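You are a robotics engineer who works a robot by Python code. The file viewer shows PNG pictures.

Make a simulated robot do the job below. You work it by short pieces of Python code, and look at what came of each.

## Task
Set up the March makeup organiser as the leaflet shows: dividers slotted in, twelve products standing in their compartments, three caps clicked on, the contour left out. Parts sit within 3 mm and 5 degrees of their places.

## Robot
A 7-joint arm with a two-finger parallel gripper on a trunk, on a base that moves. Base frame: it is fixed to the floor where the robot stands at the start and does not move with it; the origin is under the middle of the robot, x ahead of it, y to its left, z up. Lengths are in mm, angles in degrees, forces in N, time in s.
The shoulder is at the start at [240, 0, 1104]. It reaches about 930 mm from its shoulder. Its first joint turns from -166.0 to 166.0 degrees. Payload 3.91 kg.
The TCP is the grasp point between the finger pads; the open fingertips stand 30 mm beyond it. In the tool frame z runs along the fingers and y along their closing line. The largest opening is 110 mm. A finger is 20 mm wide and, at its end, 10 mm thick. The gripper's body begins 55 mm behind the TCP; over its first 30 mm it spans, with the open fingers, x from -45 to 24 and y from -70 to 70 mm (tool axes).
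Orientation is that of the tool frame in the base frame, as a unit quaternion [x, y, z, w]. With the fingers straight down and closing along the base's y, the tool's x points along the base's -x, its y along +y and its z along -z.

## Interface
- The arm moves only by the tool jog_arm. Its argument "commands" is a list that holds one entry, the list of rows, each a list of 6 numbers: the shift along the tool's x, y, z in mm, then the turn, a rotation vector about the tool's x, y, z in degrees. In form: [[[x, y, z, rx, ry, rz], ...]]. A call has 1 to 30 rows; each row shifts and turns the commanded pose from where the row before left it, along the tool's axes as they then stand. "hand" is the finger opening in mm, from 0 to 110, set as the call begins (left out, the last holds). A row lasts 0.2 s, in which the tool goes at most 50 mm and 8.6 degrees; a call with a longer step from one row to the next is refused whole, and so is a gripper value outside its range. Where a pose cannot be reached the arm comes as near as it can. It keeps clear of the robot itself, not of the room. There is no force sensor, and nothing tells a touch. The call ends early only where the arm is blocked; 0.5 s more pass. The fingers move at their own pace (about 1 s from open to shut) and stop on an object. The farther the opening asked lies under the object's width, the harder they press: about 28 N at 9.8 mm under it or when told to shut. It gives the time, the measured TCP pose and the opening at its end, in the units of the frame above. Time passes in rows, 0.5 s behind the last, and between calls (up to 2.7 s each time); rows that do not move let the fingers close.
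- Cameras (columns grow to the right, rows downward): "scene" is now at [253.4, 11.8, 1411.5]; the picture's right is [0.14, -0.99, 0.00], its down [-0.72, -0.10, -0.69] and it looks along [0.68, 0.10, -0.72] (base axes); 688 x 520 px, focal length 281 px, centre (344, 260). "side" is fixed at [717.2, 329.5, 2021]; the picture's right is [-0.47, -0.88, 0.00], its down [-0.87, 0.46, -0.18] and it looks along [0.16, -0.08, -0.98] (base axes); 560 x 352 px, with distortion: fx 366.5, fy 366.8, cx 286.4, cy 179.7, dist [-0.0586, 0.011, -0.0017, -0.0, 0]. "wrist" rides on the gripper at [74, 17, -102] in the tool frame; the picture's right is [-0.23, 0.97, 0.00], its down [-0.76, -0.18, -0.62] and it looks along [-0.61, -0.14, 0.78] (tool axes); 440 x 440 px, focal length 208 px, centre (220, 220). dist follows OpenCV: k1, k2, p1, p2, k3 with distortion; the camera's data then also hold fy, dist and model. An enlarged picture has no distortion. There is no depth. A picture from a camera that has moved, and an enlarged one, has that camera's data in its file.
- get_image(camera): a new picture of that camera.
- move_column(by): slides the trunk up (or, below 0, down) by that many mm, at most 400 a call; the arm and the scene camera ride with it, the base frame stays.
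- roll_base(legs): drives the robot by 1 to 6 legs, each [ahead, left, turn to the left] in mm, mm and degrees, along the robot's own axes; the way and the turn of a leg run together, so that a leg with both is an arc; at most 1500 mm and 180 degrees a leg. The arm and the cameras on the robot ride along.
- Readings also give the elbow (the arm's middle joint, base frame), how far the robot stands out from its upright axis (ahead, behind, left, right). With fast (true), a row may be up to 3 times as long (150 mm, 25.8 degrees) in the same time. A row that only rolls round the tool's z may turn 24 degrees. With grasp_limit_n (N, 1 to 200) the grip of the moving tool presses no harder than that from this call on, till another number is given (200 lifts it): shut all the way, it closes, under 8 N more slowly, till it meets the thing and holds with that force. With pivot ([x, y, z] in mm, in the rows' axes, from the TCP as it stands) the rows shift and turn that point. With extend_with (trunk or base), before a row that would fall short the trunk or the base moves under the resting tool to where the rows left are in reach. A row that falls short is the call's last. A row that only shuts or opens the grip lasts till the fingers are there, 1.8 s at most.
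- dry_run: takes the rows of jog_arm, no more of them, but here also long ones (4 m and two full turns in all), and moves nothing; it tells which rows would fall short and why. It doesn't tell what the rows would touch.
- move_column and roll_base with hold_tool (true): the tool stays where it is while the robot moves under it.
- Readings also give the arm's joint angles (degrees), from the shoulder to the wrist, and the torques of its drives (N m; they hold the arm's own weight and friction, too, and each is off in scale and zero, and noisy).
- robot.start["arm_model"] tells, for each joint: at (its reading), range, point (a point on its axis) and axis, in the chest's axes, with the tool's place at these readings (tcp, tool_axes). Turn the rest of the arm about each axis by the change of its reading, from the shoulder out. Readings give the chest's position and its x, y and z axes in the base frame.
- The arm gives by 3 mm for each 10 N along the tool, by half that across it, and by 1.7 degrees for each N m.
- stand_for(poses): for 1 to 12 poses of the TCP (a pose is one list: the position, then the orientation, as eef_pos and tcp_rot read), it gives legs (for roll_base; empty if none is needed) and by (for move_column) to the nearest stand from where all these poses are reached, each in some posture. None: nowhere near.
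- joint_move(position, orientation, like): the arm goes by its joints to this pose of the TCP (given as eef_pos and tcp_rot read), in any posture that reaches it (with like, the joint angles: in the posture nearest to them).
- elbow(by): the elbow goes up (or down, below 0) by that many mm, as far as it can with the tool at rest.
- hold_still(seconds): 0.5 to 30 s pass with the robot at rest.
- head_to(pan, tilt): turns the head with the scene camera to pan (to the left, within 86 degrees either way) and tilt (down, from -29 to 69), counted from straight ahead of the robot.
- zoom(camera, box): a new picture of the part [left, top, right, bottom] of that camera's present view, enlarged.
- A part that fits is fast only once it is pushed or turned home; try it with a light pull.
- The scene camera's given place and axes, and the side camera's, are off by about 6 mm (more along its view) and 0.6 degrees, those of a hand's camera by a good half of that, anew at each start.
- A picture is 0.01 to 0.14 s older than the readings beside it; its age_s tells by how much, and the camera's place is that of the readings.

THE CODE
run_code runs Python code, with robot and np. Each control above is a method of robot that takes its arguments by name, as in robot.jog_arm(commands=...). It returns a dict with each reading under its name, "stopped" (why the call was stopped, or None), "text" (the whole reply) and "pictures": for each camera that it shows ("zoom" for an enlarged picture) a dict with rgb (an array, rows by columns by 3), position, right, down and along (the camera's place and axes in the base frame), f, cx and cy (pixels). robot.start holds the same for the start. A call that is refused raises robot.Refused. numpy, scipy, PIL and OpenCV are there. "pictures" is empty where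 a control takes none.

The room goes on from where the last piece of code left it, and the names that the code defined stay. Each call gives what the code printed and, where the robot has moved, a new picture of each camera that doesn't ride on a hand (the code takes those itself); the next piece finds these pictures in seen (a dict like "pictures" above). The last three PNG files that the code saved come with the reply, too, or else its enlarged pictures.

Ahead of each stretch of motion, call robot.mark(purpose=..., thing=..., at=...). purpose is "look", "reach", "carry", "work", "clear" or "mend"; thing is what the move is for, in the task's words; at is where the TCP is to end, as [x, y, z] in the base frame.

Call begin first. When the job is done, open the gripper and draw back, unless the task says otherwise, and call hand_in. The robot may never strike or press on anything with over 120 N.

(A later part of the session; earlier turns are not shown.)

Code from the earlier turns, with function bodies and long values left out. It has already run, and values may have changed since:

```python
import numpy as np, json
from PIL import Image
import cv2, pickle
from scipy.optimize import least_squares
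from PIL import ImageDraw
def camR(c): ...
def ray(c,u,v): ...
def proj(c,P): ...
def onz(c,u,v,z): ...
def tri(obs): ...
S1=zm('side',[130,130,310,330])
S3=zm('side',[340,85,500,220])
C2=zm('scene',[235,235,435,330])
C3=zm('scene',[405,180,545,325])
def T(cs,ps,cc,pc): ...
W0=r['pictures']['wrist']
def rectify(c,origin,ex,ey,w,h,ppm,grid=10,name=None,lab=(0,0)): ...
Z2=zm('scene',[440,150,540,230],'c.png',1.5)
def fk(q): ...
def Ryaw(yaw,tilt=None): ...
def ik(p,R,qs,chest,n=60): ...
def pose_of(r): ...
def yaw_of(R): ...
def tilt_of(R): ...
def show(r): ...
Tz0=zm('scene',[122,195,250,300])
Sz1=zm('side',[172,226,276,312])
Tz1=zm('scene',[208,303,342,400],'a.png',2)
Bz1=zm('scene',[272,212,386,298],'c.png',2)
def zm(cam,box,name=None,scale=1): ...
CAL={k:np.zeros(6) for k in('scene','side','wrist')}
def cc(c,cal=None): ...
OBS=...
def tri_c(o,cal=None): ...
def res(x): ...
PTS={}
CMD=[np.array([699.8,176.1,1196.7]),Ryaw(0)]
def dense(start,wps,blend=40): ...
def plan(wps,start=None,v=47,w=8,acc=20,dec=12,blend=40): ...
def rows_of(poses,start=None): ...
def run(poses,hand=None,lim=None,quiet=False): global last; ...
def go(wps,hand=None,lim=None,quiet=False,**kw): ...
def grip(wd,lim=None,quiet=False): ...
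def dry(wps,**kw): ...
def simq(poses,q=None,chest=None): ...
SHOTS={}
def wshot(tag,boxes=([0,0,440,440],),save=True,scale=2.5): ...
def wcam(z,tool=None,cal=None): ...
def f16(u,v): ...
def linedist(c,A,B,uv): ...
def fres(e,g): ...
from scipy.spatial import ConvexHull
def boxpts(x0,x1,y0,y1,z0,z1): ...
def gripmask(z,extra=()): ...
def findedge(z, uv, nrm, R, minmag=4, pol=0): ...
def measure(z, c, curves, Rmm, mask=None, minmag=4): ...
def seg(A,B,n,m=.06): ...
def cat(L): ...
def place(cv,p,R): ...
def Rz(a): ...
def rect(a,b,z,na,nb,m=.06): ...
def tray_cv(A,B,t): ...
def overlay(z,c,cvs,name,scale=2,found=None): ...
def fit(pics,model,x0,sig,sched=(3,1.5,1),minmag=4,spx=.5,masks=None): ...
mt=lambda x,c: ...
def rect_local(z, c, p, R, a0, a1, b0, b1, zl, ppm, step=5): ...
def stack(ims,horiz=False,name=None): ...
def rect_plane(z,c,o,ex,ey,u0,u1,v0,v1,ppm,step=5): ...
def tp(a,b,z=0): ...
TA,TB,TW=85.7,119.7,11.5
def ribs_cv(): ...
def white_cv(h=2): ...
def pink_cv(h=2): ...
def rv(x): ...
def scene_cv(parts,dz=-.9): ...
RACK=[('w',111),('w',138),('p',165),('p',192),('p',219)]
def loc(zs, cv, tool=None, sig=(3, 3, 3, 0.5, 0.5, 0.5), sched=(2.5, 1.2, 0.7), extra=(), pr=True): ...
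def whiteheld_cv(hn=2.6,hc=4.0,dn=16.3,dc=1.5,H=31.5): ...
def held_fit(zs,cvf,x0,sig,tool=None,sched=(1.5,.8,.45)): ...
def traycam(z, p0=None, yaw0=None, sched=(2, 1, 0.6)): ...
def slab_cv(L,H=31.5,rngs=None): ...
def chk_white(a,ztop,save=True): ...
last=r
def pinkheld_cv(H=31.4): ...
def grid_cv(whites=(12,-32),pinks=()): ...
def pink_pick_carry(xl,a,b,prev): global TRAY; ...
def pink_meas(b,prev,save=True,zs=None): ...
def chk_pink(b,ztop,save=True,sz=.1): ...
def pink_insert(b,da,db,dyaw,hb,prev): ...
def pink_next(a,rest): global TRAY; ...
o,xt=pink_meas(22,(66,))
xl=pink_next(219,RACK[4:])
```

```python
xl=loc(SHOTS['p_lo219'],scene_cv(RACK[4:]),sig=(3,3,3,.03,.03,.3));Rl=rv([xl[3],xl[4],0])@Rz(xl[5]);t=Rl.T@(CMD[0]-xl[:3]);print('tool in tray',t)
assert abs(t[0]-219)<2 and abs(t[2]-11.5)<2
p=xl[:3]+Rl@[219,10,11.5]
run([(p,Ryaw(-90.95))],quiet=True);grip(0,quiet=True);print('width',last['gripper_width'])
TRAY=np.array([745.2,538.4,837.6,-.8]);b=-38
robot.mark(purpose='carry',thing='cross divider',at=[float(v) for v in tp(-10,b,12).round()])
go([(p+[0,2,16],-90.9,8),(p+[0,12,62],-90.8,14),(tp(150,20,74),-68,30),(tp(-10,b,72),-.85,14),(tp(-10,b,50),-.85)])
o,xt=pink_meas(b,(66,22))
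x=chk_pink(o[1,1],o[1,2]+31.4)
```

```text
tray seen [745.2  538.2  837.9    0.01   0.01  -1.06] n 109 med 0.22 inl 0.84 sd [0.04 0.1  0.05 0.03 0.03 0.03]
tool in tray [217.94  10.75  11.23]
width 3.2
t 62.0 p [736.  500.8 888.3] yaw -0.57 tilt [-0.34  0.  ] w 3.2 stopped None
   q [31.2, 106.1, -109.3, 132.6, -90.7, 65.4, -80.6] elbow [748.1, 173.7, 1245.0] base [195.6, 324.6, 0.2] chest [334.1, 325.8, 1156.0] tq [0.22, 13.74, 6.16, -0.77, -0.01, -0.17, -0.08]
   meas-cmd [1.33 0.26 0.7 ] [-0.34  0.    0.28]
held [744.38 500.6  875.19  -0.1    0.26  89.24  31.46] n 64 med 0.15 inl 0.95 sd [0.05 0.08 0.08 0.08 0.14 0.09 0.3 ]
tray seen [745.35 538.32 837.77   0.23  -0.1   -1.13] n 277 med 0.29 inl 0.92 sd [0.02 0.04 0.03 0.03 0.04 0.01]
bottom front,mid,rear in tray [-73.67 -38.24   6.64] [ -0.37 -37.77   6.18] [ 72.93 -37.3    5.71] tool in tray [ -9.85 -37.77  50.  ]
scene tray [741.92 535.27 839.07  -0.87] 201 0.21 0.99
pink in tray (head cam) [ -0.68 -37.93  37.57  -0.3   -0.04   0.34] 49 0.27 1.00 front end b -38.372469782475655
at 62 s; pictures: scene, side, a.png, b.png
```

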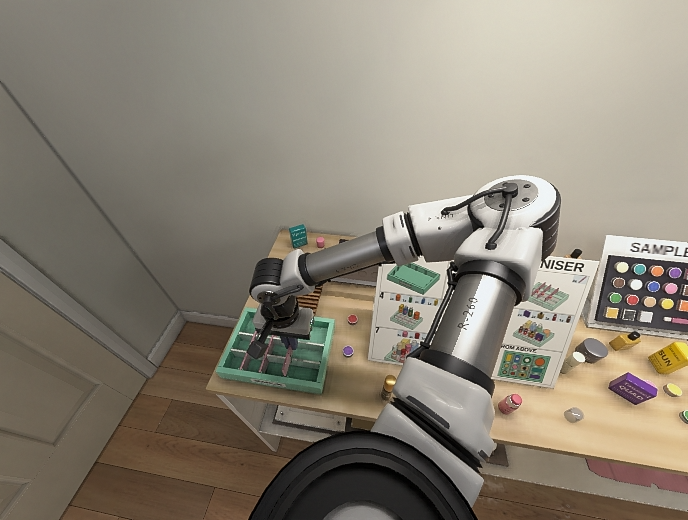

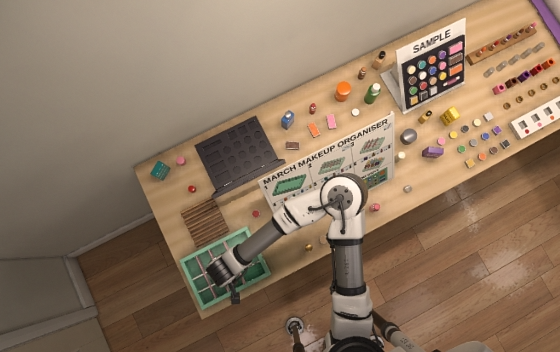

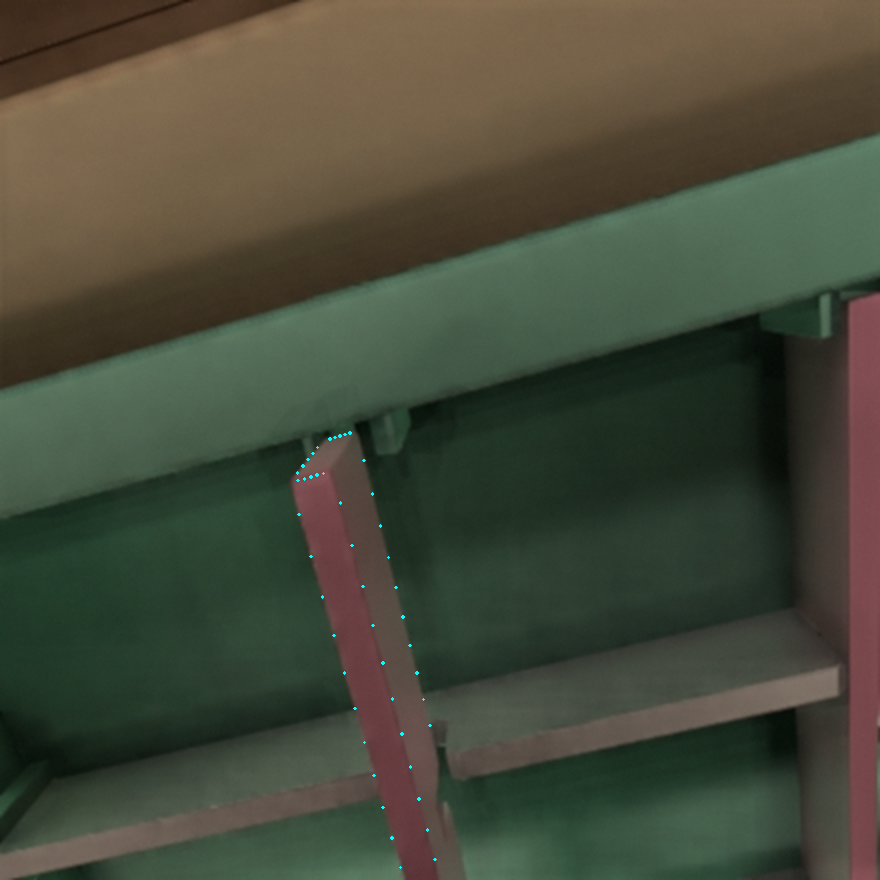

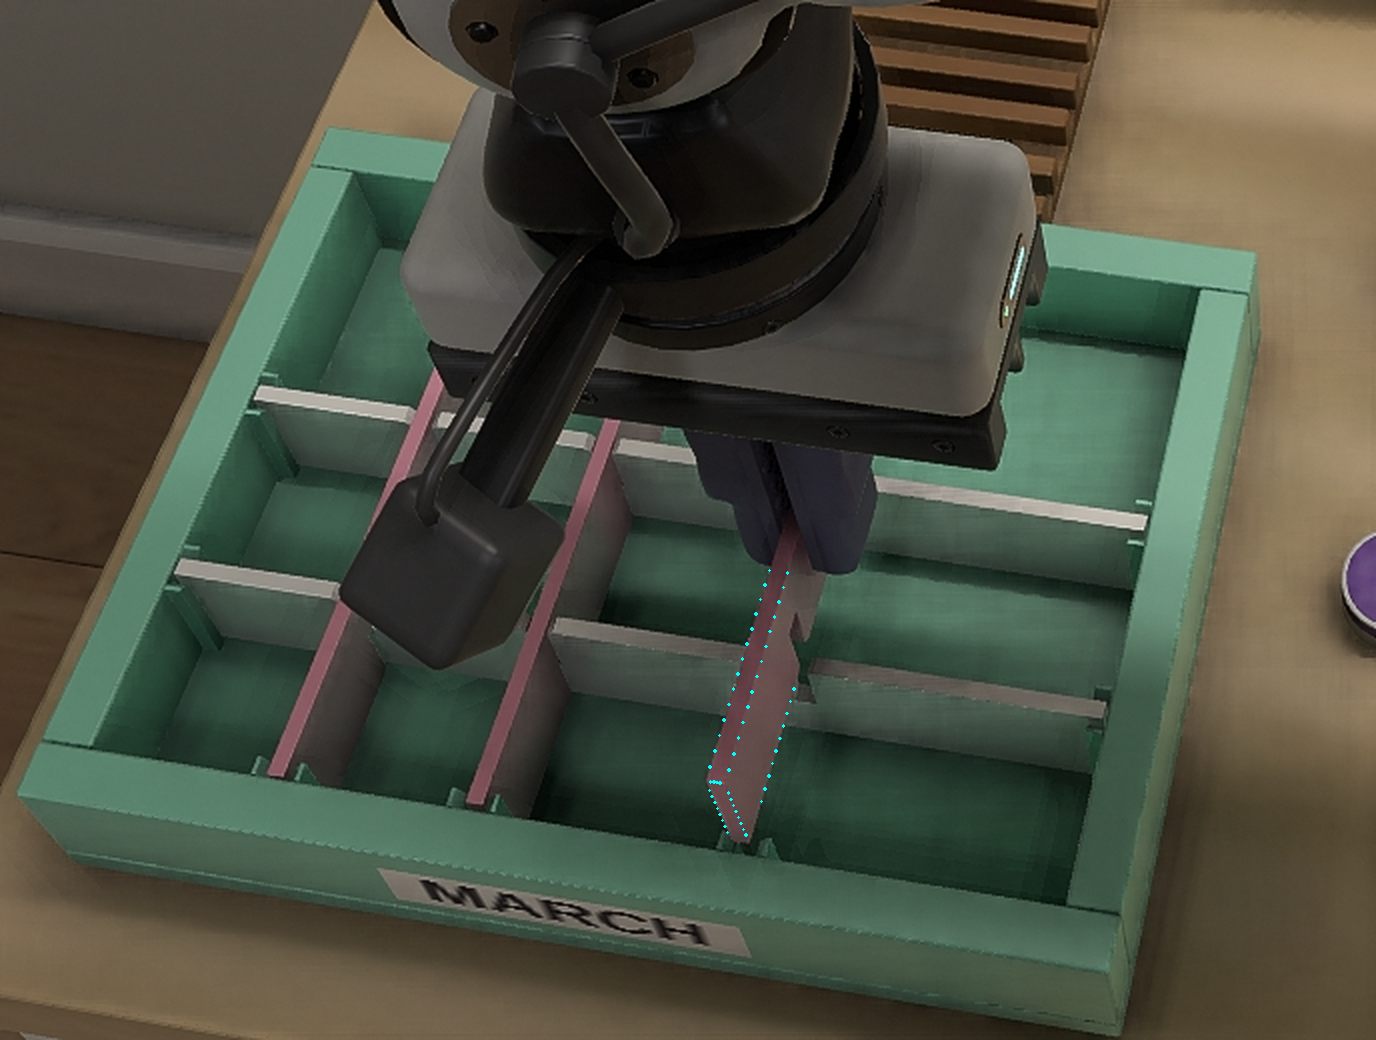

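```python
res_=pink_insert(-38.1,.5,-.25,-.35,6.1,(66,22))
```

```text
t 63.1 p [736.6 499.9 877.9] yaw -1.03 tilt [0.34 0.11] w 3.2 stopped None
   q [31.2, 104.9, -110.9, 132.3, -92.5, 64.4, -80.0] elbow [753.2, 175.3, 1237.1] base [195.6, 324.6, 0.2] chest [334.0, 325.8, 1156.0] tq [-0.04, 13.73, 6.63, -1.31, -0.14, 0.12, 0.0]
   meas-cmd [ 1.43 -0.39  0.9 ] [0.34 0.11 0.17]
held [744.88 500.26 864.59  -0.06   0.19  88.96  31.48] n 63 med 0.12 inl 0.95 sd [0.04 0.08 0.08 0.08 0.15 0.1  0.3 ]
tray seen [745.1  538.41 837.69  -0.29  -0.09  -1.02] n 234 med 0.30 inl 0.90 sd [0.02 0.05 0.03 0.03 0.05 0.01]
bottom front,mid,rear in tray [-72.95 -38.13  -4.33] [  0.35 -38.16  -4.69] [ 73.65 -38.19  -5.05] tool in tray [ -9.19 -38.49  39.13]
t 64.5 p [735.  501.7 852.8] yaw -1.03 tilt [0.34 0.11] w 3.2 stopped None
   q [29.7, 102.6, -114.5, 131.1, -96.5, 63.1, -78.8] elbow [757.7, 176.0, 1221.0] base [195.6, 324.6, 0.2] chest [333.8, 326.2, 1157.5] tq [-1.09, 11.12, 3.15, -0.44, 0.06, -0.15, 0.05]
   meas-cmd [0.04 1.38 4.61] [0.34 0.11 0.17]
held [744.67 500.05 835.77  -0.22  -1.65  89.01  31.34] n 62 med 0.43 inl 0.95 sd [0.03 0.12 0.08 0.12 0.12 0.12 0.31]
tray seen [744.61 538.36 837.59   1.45  -0.09  -0.92] n 179 med 0.30 inl 0.91 sd [0.01 0.06 0.1  0.07 0.06 0.02]
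bottom front,mid,rear in tray [-71.73 -39.2  -34.25] [  1.54 -39.23 -32.23] [ 74.81 -39.27 -30.21] tool in tray [ -9.03 -37.9   11.57]
scene tray [741.92 535.18 839.24  -0.89] 217 0.23 0.98
pink in tray (head cam) [ -0.68 -38.03  -0.87   0.08  -0.    -0.11] 40 0.17 1.00 front end b -37.88207697147167
at 65 s; pictures: scene, side, b.png
```

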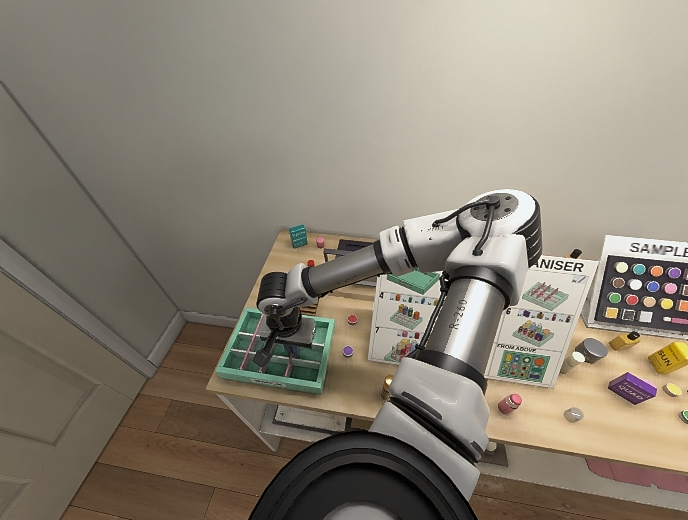

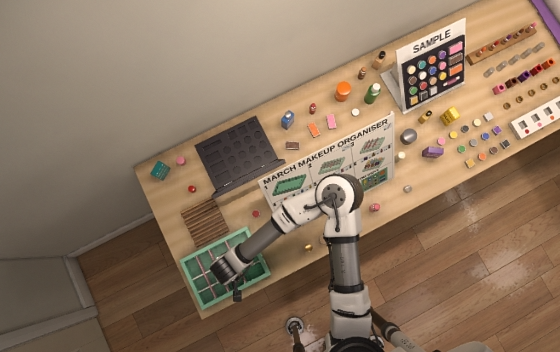

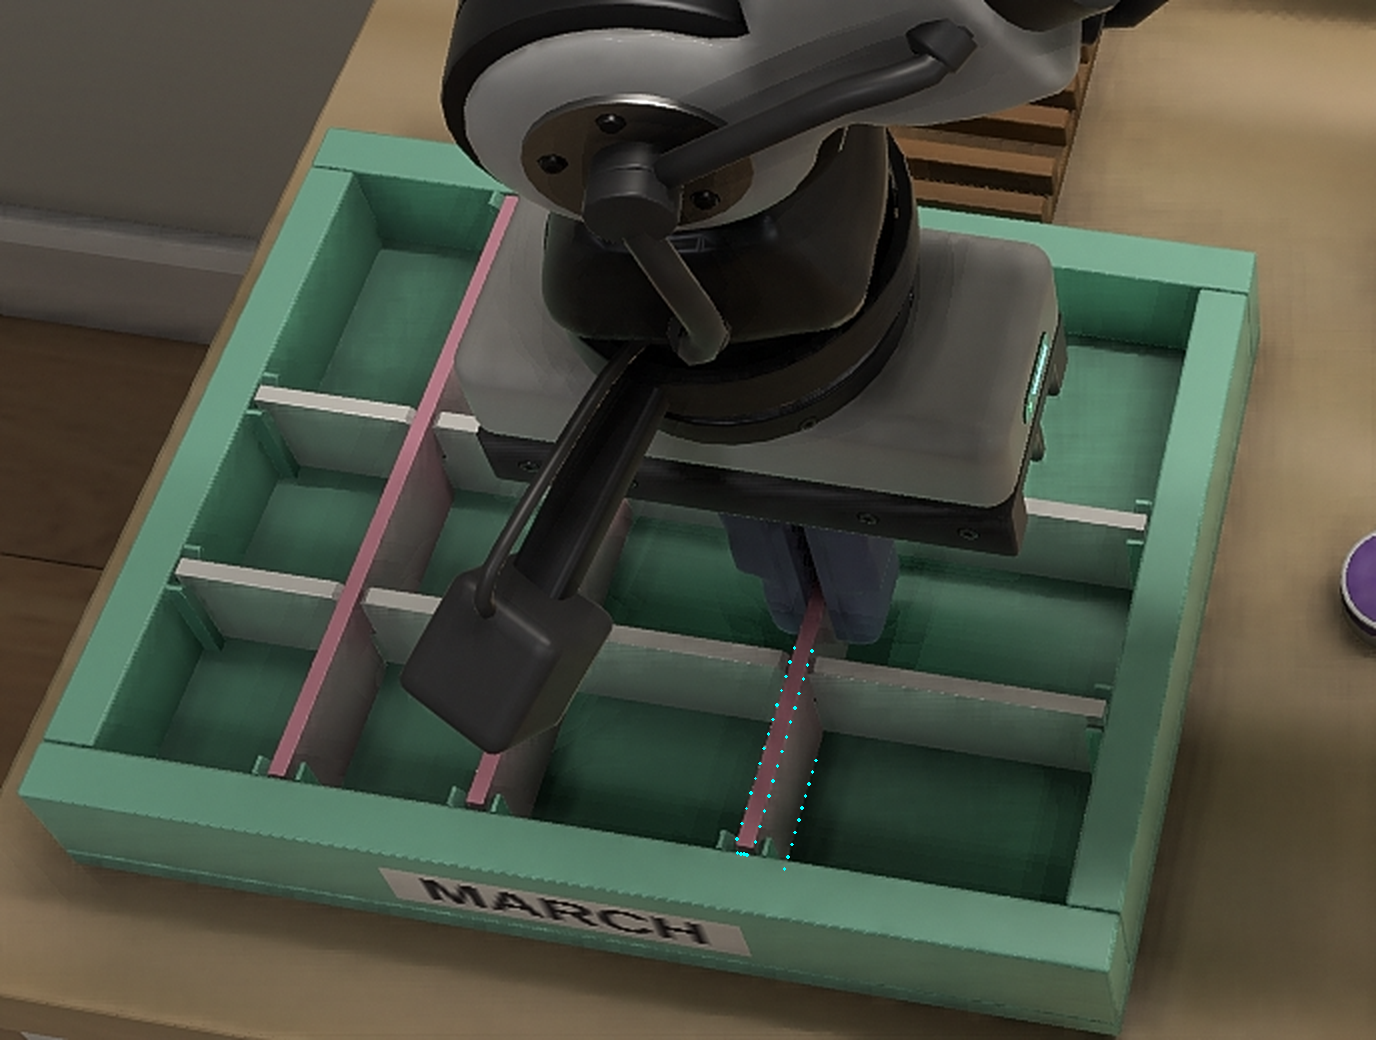

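```python
TRUE_TRAY=np.array([745.3,538.2,838.6,-.87])
def tt(a,b,z=0): return TRUE_TRAY[:3]+Rz(TRUE_TRAY[3])@np.array([a,b,z],float)
KNOWN={'oBL':tt(TA,TB),'oBR':tt(TA,-TB),'oFR':tt(-TA,-TB),'oFL':tt(-TA,TB),'iBL':tt(74.2,108.2),'iBR':tt(74.2,-108.2),'iFR':tt(-74.2,-108.2),'iFL':tt(-74.2,108.2),'p3L':tt(219,73.3,-.9),'w2L':tt(138,107.3,-.9),'w2R':tt(138,-107.3,-.9),'p2R':tt(192,-73.3,-.9)}
W0['tool']=(np.array([505.6,-151.0,1141.5]),Ryaw(0));W0['w']=109.8
def w0(u,v): return (W0,130+u/5,50+v/5,1)
OBS2={k:list(v) for k,v in OBS.items() if k not in('leafBR','tableBL')}
OBS2['cream'].append(w0(612,931));OBS2['pinkpan'].append(w0(285,889))
OBS2['yellowpan']=[(S3,727,260,2),(C3,829,704,1.8),w0(198,904)]
OBS2['greenpan']=[(S3,773,331,2),(C3,864,819,1.8),w0(160,825)]
OBS2['tealpan']=[(S3,222,666,2),(C2,656,540,1.8),w0(1049,610)]
OBS2['grey']=[(S3,502,263,2),w0(486,971)]
def anyc(c,cal=None): return wcam(c,cal=cal) if c['cam']=='wrist' else cc(c,cal)
def tri_c(o,cal=None): return tri([(anyc(c,cal),u/s,v/s) for c,u,v,s in o])
def res(x):
    cal={'scene':x[:6],'side':x[6:12],'wrist':CAL['wrist']}; out=[x[:3]/4,x[3:6]/.4,x[6:9]/4,x[9:12]/.4]
    for k,o in OBS2.items():
        P=KNOWN[k] if k in KNOWN else tri_c(o,cal)[0]
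        for c,u,v,s in o: out.append((proj(anyc(c,cal),P)[0]-[u/s,v/s])/(.8 if c['cam']!='wrist' else .4))
    return np.concatenate(out)
s=least_squares(res,np.r_[CAL['scene'],CAL['side']],loss='soft_l1'); CAL['scene']=s.x[:6];CAL['side']=s.x[6:];print(CAL,s.cost)
for k,o in OBS2.items():
    PTS[k],e=tri_c(o)
    if k not in KNOWN: print(k,PTS[k],e)
pS=TRUE_TRAY[:3].copy();traycam(Sz1);traycam(Tz1);traycam(Tz0)
SP={}
for k,b in dict(blue=[270,95,345,150],back=[328,45,403,105],right=[395,100,470,165],teal=[135,145,215,205],front=[345,170,425,225],masc=[275,220,350,275]).items(): SP[k]=zm('side',b)
CP=dict(right=zm('scene',[560,315,688,425],'a.png',2),front=zm('scene',[370,350,530,425],'b.png',2))
Z6=zm('scene',[490,335,560,392],'c.png',2)
```

```text
{'scene': array([ 0.32, -5.71,  4.08, -0.37, -0.07,  0.17]), 'side': array([-0.59,  2.  , -0.14, -0.09, -0.06,  0.14]), 'wrist': array([ 0.08, -0.76,  1.01, -0.07,  0.32,  0.06])} 34.16651555120579
bFR [657.57 419.82 801.2 ] [0.07, 0.07]
w1L [857.73 644.04 837.36] [0.46, 0.06, 0.44]
w1R [854.56 429.03 837.83] [0.25, 0.11, 0.34]
p1L [911.27 608.92 837.49] [0.13, 0.07, 0.19]
p1R [909.24 461.89 837.7 ] [0.16, 0.17, 0.26]
p2L [938.17 608.66 837.24] [0.33, 0.06, 0.29]
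redcap [1024.36  523.56  829.07] [0.12, 0.03, 0.09]
pinkcap [1128.72  514.87  829.1 ] [0.34, 0.14, 0.25]
lid [928.33 457.32 975.36] [0.48, 0.3, 0.37]
leafTL [ 899.15  321.37 1064.05] [0.27, 0.8, 0.58]
leafTR [ 889.82  -97.39 1065.47] [0.33, 0.33]
green [1025.83 -164.7   905.2 ] [0.04, 0.04]
cream [ 793.58 -133.94  865.4 ] [0.28, 0.47, 0.22]
pinkpan [ 773.99 -304.42  810.93] [0.35, 0.32, 0.63]
sampleTL [1077.34 -244.06  986.82] [0.09, 0.09]
yellowpan [ 773.35 -354.06  810.84] [0.29, 0.44, 0.44]
greenpan [ 717.09 -353.67  810.65] [0.52, 0.07, 0.46]
tealpan [695.98  83.7  810.42] [0.37, 0.83, 1.16]
grey [ 840.25 -207.38  832.36] [1.49, 1.49]
side tray [745.26 538.12 840.49  -0.89] 265 0.08 1.00
scene tray [744.57 537.91 839.98  -0.9 ] 250 0.21 1.00
scene tray [743.91 537.3  840.4   -0.85] 252 0.15 0.99
at 65 s; pictures: a.png, b.png, c.png
```

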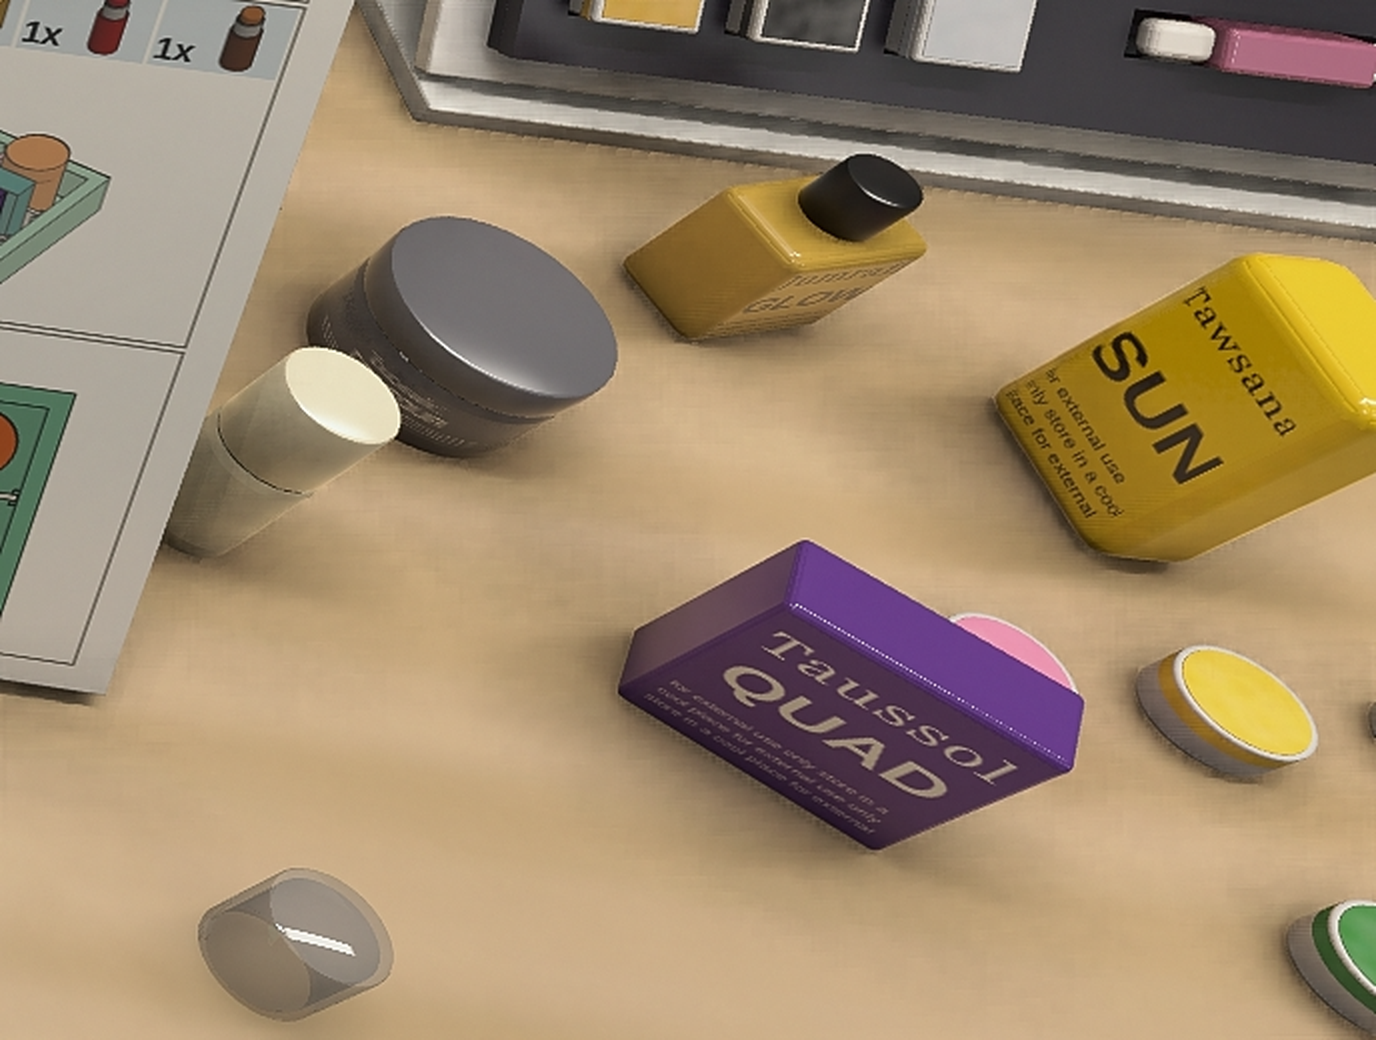

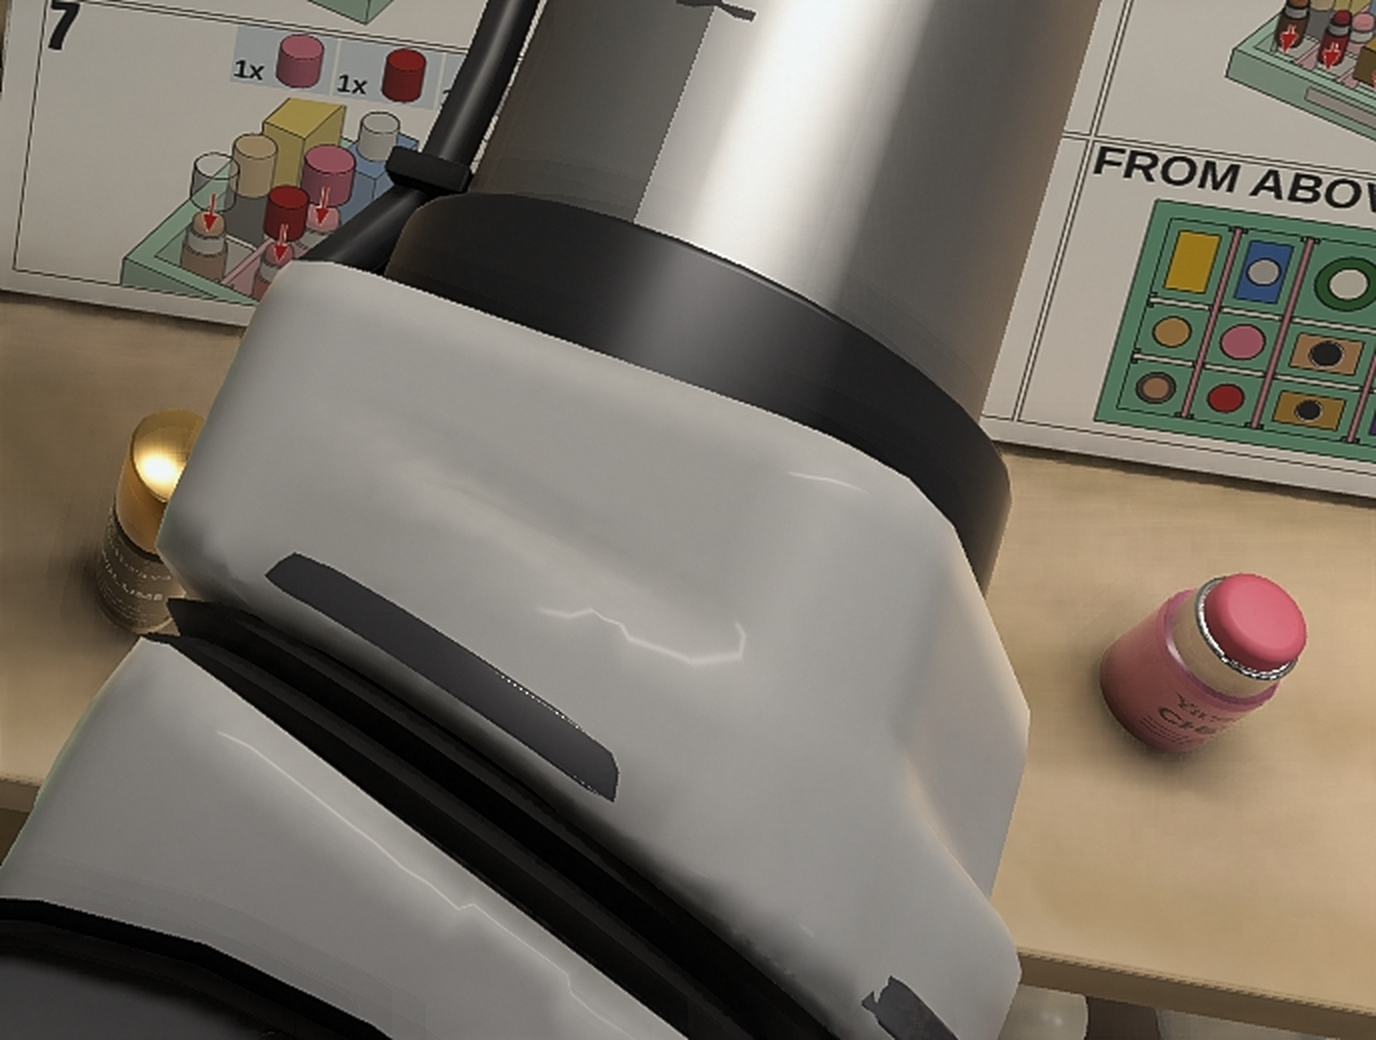

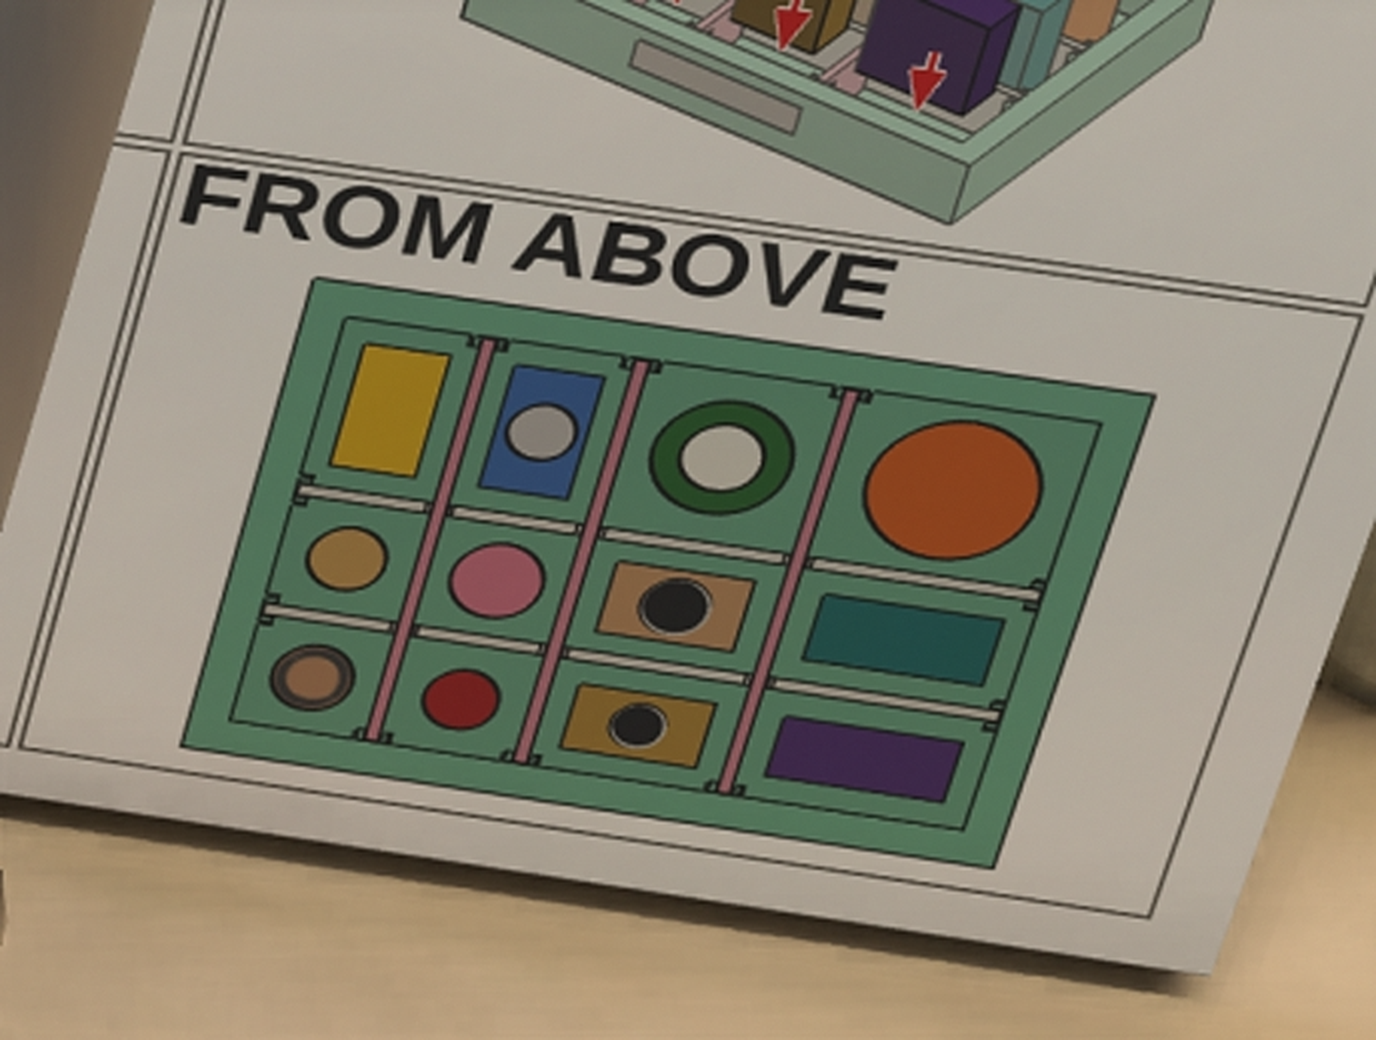

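```python
src=np.float32([[314,278],[1155,395],[995,868],[181,746]])/2
ppm=5.6
dst=np.float32([[-TB,-TA],[TB,-TA],[TB,TA],[-TB,TA]])*ppm+np.float32([125*ppm,90*ppm])
Hh=cv2.getPerspectiveTransform(src-.5,dst-.5)
I=Image.fromarray(cv2.warpPerspective(Z6['rgb'],Hh,(int(250*ppm),int(180*ppm)),flags=cv2.INTER_CUBIC));d=ImageDraw.Draw(I,'RGBA')
for b in(88,44,-8,-74): d.line([((125-b)*ppm,0),((125-b)*ppm,I.height)],fill=(0,255,255,160))
for a in(44,-10,-54): d.line([(0,(90-a)*ppm),(I.width,(90-a)*ppm)],fill=(0,255,255,160))
I.save('a.png')
Image.fromarray(CP['right']['rgb'][100:240,140:320]).resize((1080,840),Image.LANCZOS).save('b.png')
```

```text
at 65 s; pictures: a.png, b.png
```

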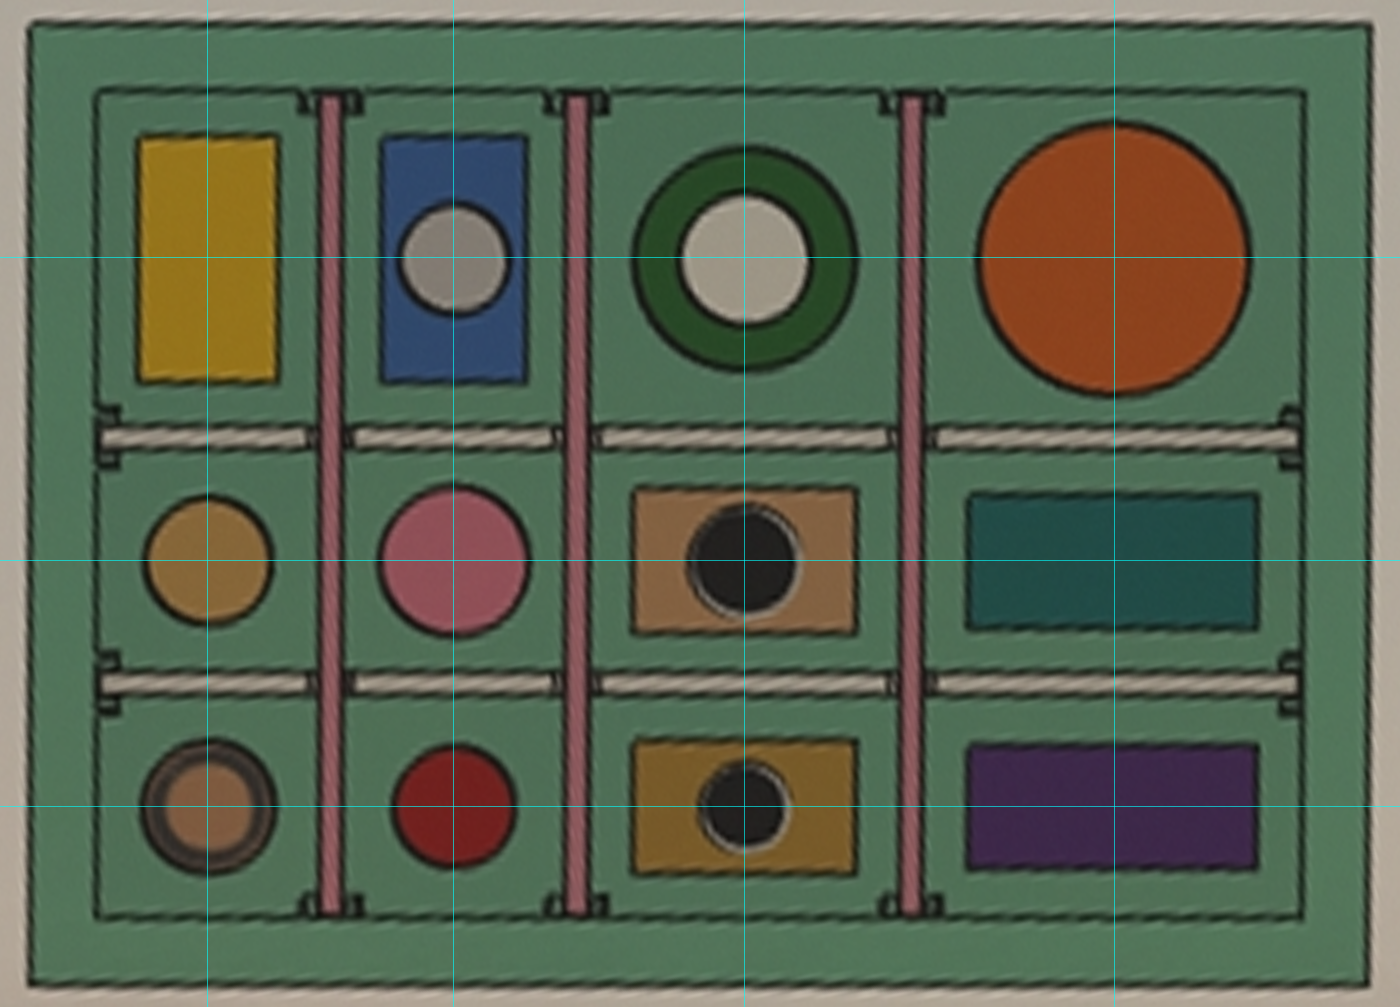

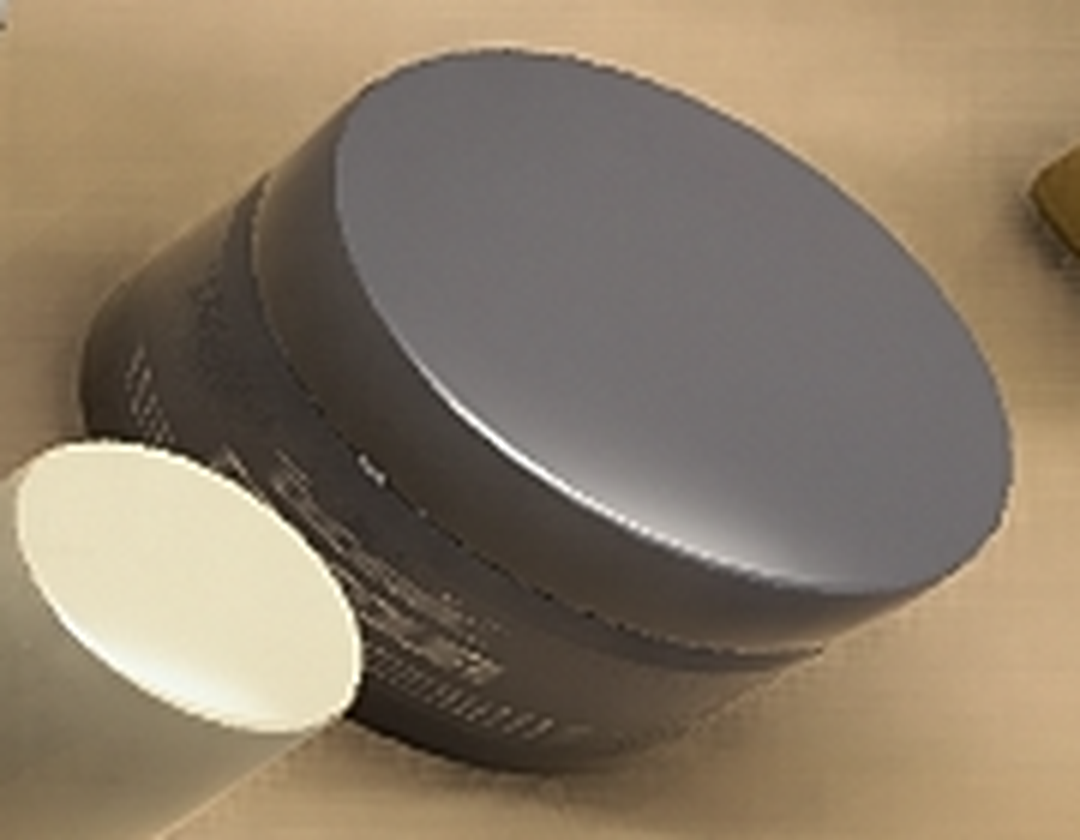

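```python
TZ=799.3
TH=np.linspace(0,2*np.pi,48,endpoint=False)
def cyl(r,z0,z1,rr=0.):
    ring=lambda r,z:np.c_[r*np.cos(TH),r*np.sin(TH),np.full(48,z)]
    if rr: return np.vstack([ring(r,z0)]+[ring(r-rr+rr*np.cos(a),z1-rr+rr*np.sin(a)) for a in(0,.5,1.05,1.5708)])
    return np.vstack([ring(r,z0),ring(r,z1)])
_o=np.array([[np.cos(e)*np.cos(a),np.cos(e)*np.sin(a),np.sin(e)] for e in(0,.52,1.05,1.5708) for a in(0,.52,1.05,1.5708)])
def rbox(W,L,H,r):
    return np.vstack([(np.array([W/2-r,L/2-r,H/2-r])+r*_o)*[sx,sy,sz]+[0,0,H/2] for sx in(1,-1) for sy in(1,-1) for sz in(1,-1)])
# shapes: g -> list of convex parts, bottom to top; local x = thickness, y = length
SH=dict(
 jar=lambda g:[cyl(g[0]/2,0,g[1])],
 bottle=lambda g:[cyl(g[0]/2,0,g[1]),cyl(g[2]/2,g[1],g[3])],
 box=lambda g:[rbox(g[0],g[1],g[2],g[3])],
 flask=lambda g:[rbox(g[0],g[1],g[2],g[3]),cyl(g[4]/2,g[2],g[5])],
 stick=lambda g:[cyl(g[0]/2,0,g[1]),cyl(g[2]/2,g[1],g[3]),cyl(g[4]/2,g[3],g[5],2.5)])
def sil_topo(parts,c,sp=5):
    out=[];hulls=[];off=np.cumsum([0]+[len(p) for p in parts])
    for p in parts:
        q=proj(c,p);hulls.append((q,ConvexHull(q).vertices))
    for k,(q,v) in enumerate(hulls):
        v2=np.roll(v,-1);l=np.linalg.norm(q[v2]-q[v],axis=1);s=np.r_[0,np.cumsum(l)];n=int(np.clip(s[-1]/sp,12,90));t=(np.arange(n)+.5)*s[-1]/n
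        e=np.searchsorted(s,t)-1;w=(t-s[e])/l[e];uv=q[v[e]]*(1-w[:,None])+q[v2[e]]*w[:,None];keep=np.ones(n,bool)
        for j in range(k+1,len(parts)):
            poly=hulls[j][0][hulls[j][1]].astype('f')
            keep&=np.array([cv2.pointPolygonTest(poly,(float(a),float(b)),True)<-2 for a,b in uv])
        out.append(np.c_[v[e]+off[k],v2[e]+off[k],w][keep])
    o=np.vstack(out);return o[:,0].astype(int),o[:,1].astype(int),o[:,2:3]
def objparts(kind,x):
    R=rv([x[4],x[5],0])@Rz(x[3]);return [p@R.T+x[:3] for p in SH[kind](x[6:])]
def topo_pts(parts,T_):
    A=np.vstack(parts);i,j,w=T_;d=A[j]-A[i];return A[i]*(1-w)+A[j]*w,d/np.maximum(np.linalg.norm(d,axis=1),1e-9)[:,None]
def fitobj(pics,kind,x0,sig,sched=(3,2,1.2,.8),masks=None,minmag=4,spx=.8,zmin=None,pr=''):
    x=np.array(x0,float);x0=x.copy();sig=np.array(sig,float);ms=masks or [gripmask(z) for z,c in pics];fr=sig>0
    for Rmm in sched:
        parts=objparts(kind,x);M=[]
        for (z,c),m in zip(pics,ms):
            T_=sil_topo(parts,c);cv=topo_pts(parts,T_)
            if zmin is not None: cv=cv+(cv[0][:,2]>zmin,)
            i,uv,n=measure(z,c,cv,Rmm,m,minmag);M.append((tuple(t[i] for t in T_),uv,n))
        def res(y):
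            xx=x0.copy();xx[fr]=y;parts=objparts(kind,xx);out=[((xx-x0)[fr]/sig[fr])]
            for (z,c),(T_,uv,n) in zip(pics,M):
                if len(uv):
                    r=((proj(c,topo_pts(parts,T_)[0])-uv)*n).sum(1)/spx;out.append(np.sign(r)*np.sqrt(2.25*np.log1p(r*r/2.25))*.5)
            return np.concatenate(out)
        s=least_squares(res,x[fr]);x=x0.copy();x[fr]=s.x
    r=np.abs(s.fun[fr.sum():]*2*spx);sd=np.zeros(len(x));sd[fr]=np.sqrt(np.diag(np.linalg.inv(s.jac.T@s.jac)))
    if pr is not None: print(pr,x,'n',[len(m[1]) for m in M],'med %.2f inl %.2f'%(np.median(r),np.mean(r<1)) if len(r) else '','sd',sd[:4])
    return x
def objview(z,c,kind,x,size=330,m=.25):
    parts=objparts(kind,x);P=topo_pts(parts,sil_topo(parts,c))[0];q=proj(c,P);ce=(q.max(0)+q.min(0))/2;h=(q.max(0)-q.min(0)).max()*(.5+m);s=size/(2*h)
    A=np.array([[s,0,-(ce[0]-h)*s+.5*s-.5],[0,s,-(ce[1]-h)*s+.5*s-.5]]);I=Image.fromarray(cv2.warpAffine(z['rgb'],A,(size,size),flags=cv2.INTER_CUBIC));d=ImageDraw.Draw(I)
    for u,v in (q-(ce-h))*s: d.ellipse([u-1,v-1,u+1,v+1],fill=(0,255,255))
    return I
def sheet(ims,name,n=4): return stack([stack(ims[i:i+n],True) for i in range(0,len(ims),n)],name=name)
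PR=dict(
 orange=['jar',[1083,-83,TZ,0,0,0,48,65],[SP['back']]],
 green=['bottle',[1025.8,-164.7,TZ,0,0,0,40,84,24,106],[SP['back'],C3]],
 blue=['flask',[1083,131,TZ,22,0,0,26,44,68,3,20,86],[SP['blue']]],
 sun=['box',[832,-357,TZ,-85,0,0,25,44,90,4],[SP['right'],CP['right']]],
 teal=['box',[1127,586,TZ,25,0,0,24.5,52,70,3],[SP['teal'],Bz1]],
 base=['flask',[1126.5,-256,TZ,24,0,0,26,40,62,3,20,84],[SP['back'],Z2]],
 cheek=['stick',[686,22,TZ,0,0,0,27,34,23,48,19,57],[SP['front'],C2,CP['front']]],
 masc=['jar',[675,278,TZ,0,0,0,23,88],[S1,C2]],
 quad=['box',[754,-248,TZ,-33,0,0,22,52,56,1.5],[SP['right'],CP['right']]],
 glow=['flask',[874,-292,TZ,24,0,0,24,40,50,2,16,66],[SP['right'],CP['right']]],
 red=['stick',[1082,35,TZ,0,0,0,22,34,18,48,15,57],[SP['blue']]],
 brown=['stick',[1115,-180,TZ,0,0,0,24,37,20,51,17,60],[SP['back']]],
 pinkcap=['jar',[1128.7,514.9,TZ,0,0,0,27,30],[SP['teal'],Bz1]],
 redcap=['jar',[1024.4,523.6,TZ,0,0,0,22,30],[SP['teal'],Bz1]],
 clearcap=['jar',[688,-112,TZ,0,0,0,24,28],[SP['front'],C2,CP['right']]])
ims=[]
for k,(kind,x,zz) in PR.items():
    for z in zz[:2]: ims.append(objview(z,cc(z),kind,np.array(x,float),230))
sheet(ims,'a.png',6)
```

```text
at 65 s; pictures: a.png
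```

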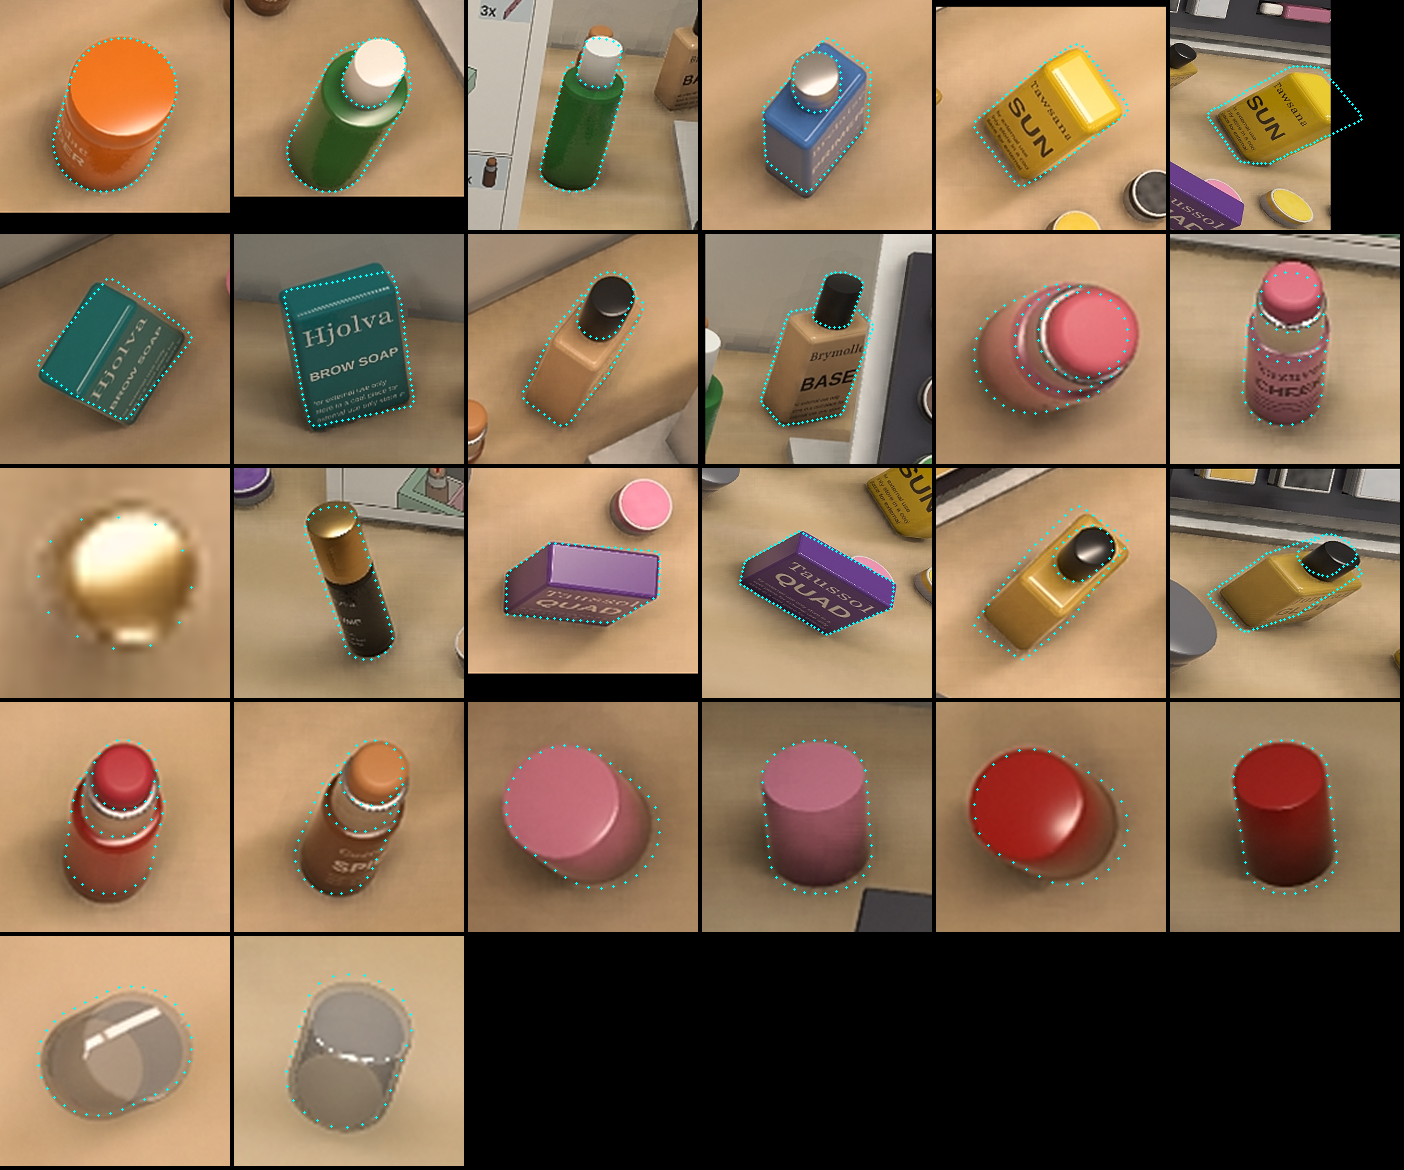

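```python
GS=dict(jar=[.7,4],bottle=[.7,4,1,4],box=[.7,.7,4,1],flask=[.7,.7,4,1,1,4],stick=[.7,3,1.5,3,1.5,4])
OB={};ims=[]
for k,(kind,x,zz) in PR.items():
    x=np.array(x,float);x[2]=800
    sig=[3,3,.5 if len(zz)>1 else 0,5 if kind in('box','flask') else 0,0,0]+GS[kind]
    OB[k]=fitobj([(z,cc(z)) for z in zz],kind,x,sig,sched=(2.5,1.8,1.2,.8),pr=k)
    for z in zz[:2]: ims.append(objview(z,cc(z),kind,OB[k],230))
sheet(ims,'a.png',6)
KIND={k:v[0] for k,v in PR.items()}
```

```text
orange [1083.14  -82.18  800.      0.      0.      0.     48.21   66.24] n [62] med 0.08 inl 0.98 sd [0.28 0.3  0.   0.  ]
green [1025.23 -164.39  800.2     0.      0.      0.     39.61   83.98   23.75  106.7 ] n [58, 61] med 0.22 inl 0.99 sd [0.23 0.2  0.41 0.  ]
blue [1080.18  133.52  800.     24.71    0.      0.     25.89   43.84   73.22    3.77   20.12   95.13] n [74] med 0.29 inl 1.00 sd [0.33 0.23 0.   0.86]
sun [ 832.03 -360.06  800.09  -85.57    0.      0.     25.24   43.5    89.39    3.87] n [38, 32] med 0.22 inl 0.99 sd [0.21 0.48 0.45 1.43]
teal [1126.11  586.43  799.99   20.4     0.      0.     24.68   51.05   71.22    2.84] n [21, 35] med 0.35 inl 0.93 sd [0.47 0.23 0.48 1.3 ]
base [1124.84 -256.02  799.83   24.95    0.      0.     25.83   39.73   60.77    3.92   19.48   83.75] n [52, 78] med 0.24 inl 0.98 sd [0.25 0.15 0.39 1.12]
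cheek [685.23  21.15 800.41   0.     0.     0.    26.65  36.99  22.9   53.16  19.73  61.96] n [47, 45, 68] med 0.36 inl 0.97 sd [0.12 0.15 0.38 0.  ]
masc [675.88 277.12 800.03   0.     0.     0.    22.66  90.27] n [10, 48] med 0.11 inl 1.00 sd [0.6  0.41 0.48 0.  ]
quad [ 753.19 -247.16  799.92  -35.44    0.      0.     21.85   51.82   57.94    1.98] n [43, 90] med 0.06 inl 0.99 sd [0.14 0.26 0.36 0.45]
glow [ 873.43 -293.48  800.08   23.74    0.      0.     23.4    39.94   47.43    2.72   15.38   64.24] n [33, 41] med 0.26 inl 0.96 sd [0.26 0.44 0.43 0.69]
red [1080.14   36.69  800.      0.      0.      0.     22.28   33.41   18.1    51.2    14.65   60.51] n [47] med 0.26 inl 1.00 sd [0.34 0.3  0.   0.  ]
brown [1113.26 -180.57  800.      0.      0.      0.     23.82   37.88   19.95   52.63   16.85   61.39] n [48] med 0.18 inl 0.98 sd [0.34 0.42 0.   0.  ]
pinkcap [1129.89  515.76  800.05    0.      0.      0.     26.65   27.5 ] n [30, 32] med 0.17 inl 0.98 sd [0.34 0.19 0.41 0.  ]
redcap [1025.62  524.5   799.99    0.      0.      0.     21.67   27.2 ] n [25, 31] med 0.22 inl 1.00 sd [0.32 0.2  0.42 0.  ]
clearcap [ 686.32 -112.48  800.12    0.      0.      0.     24.02   26.87] n [21, 25, 53] med 0.19 inl 0.98 sd [0.14 0.22 0.36 0.  ]
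at 65 s; pictures: a.png
```

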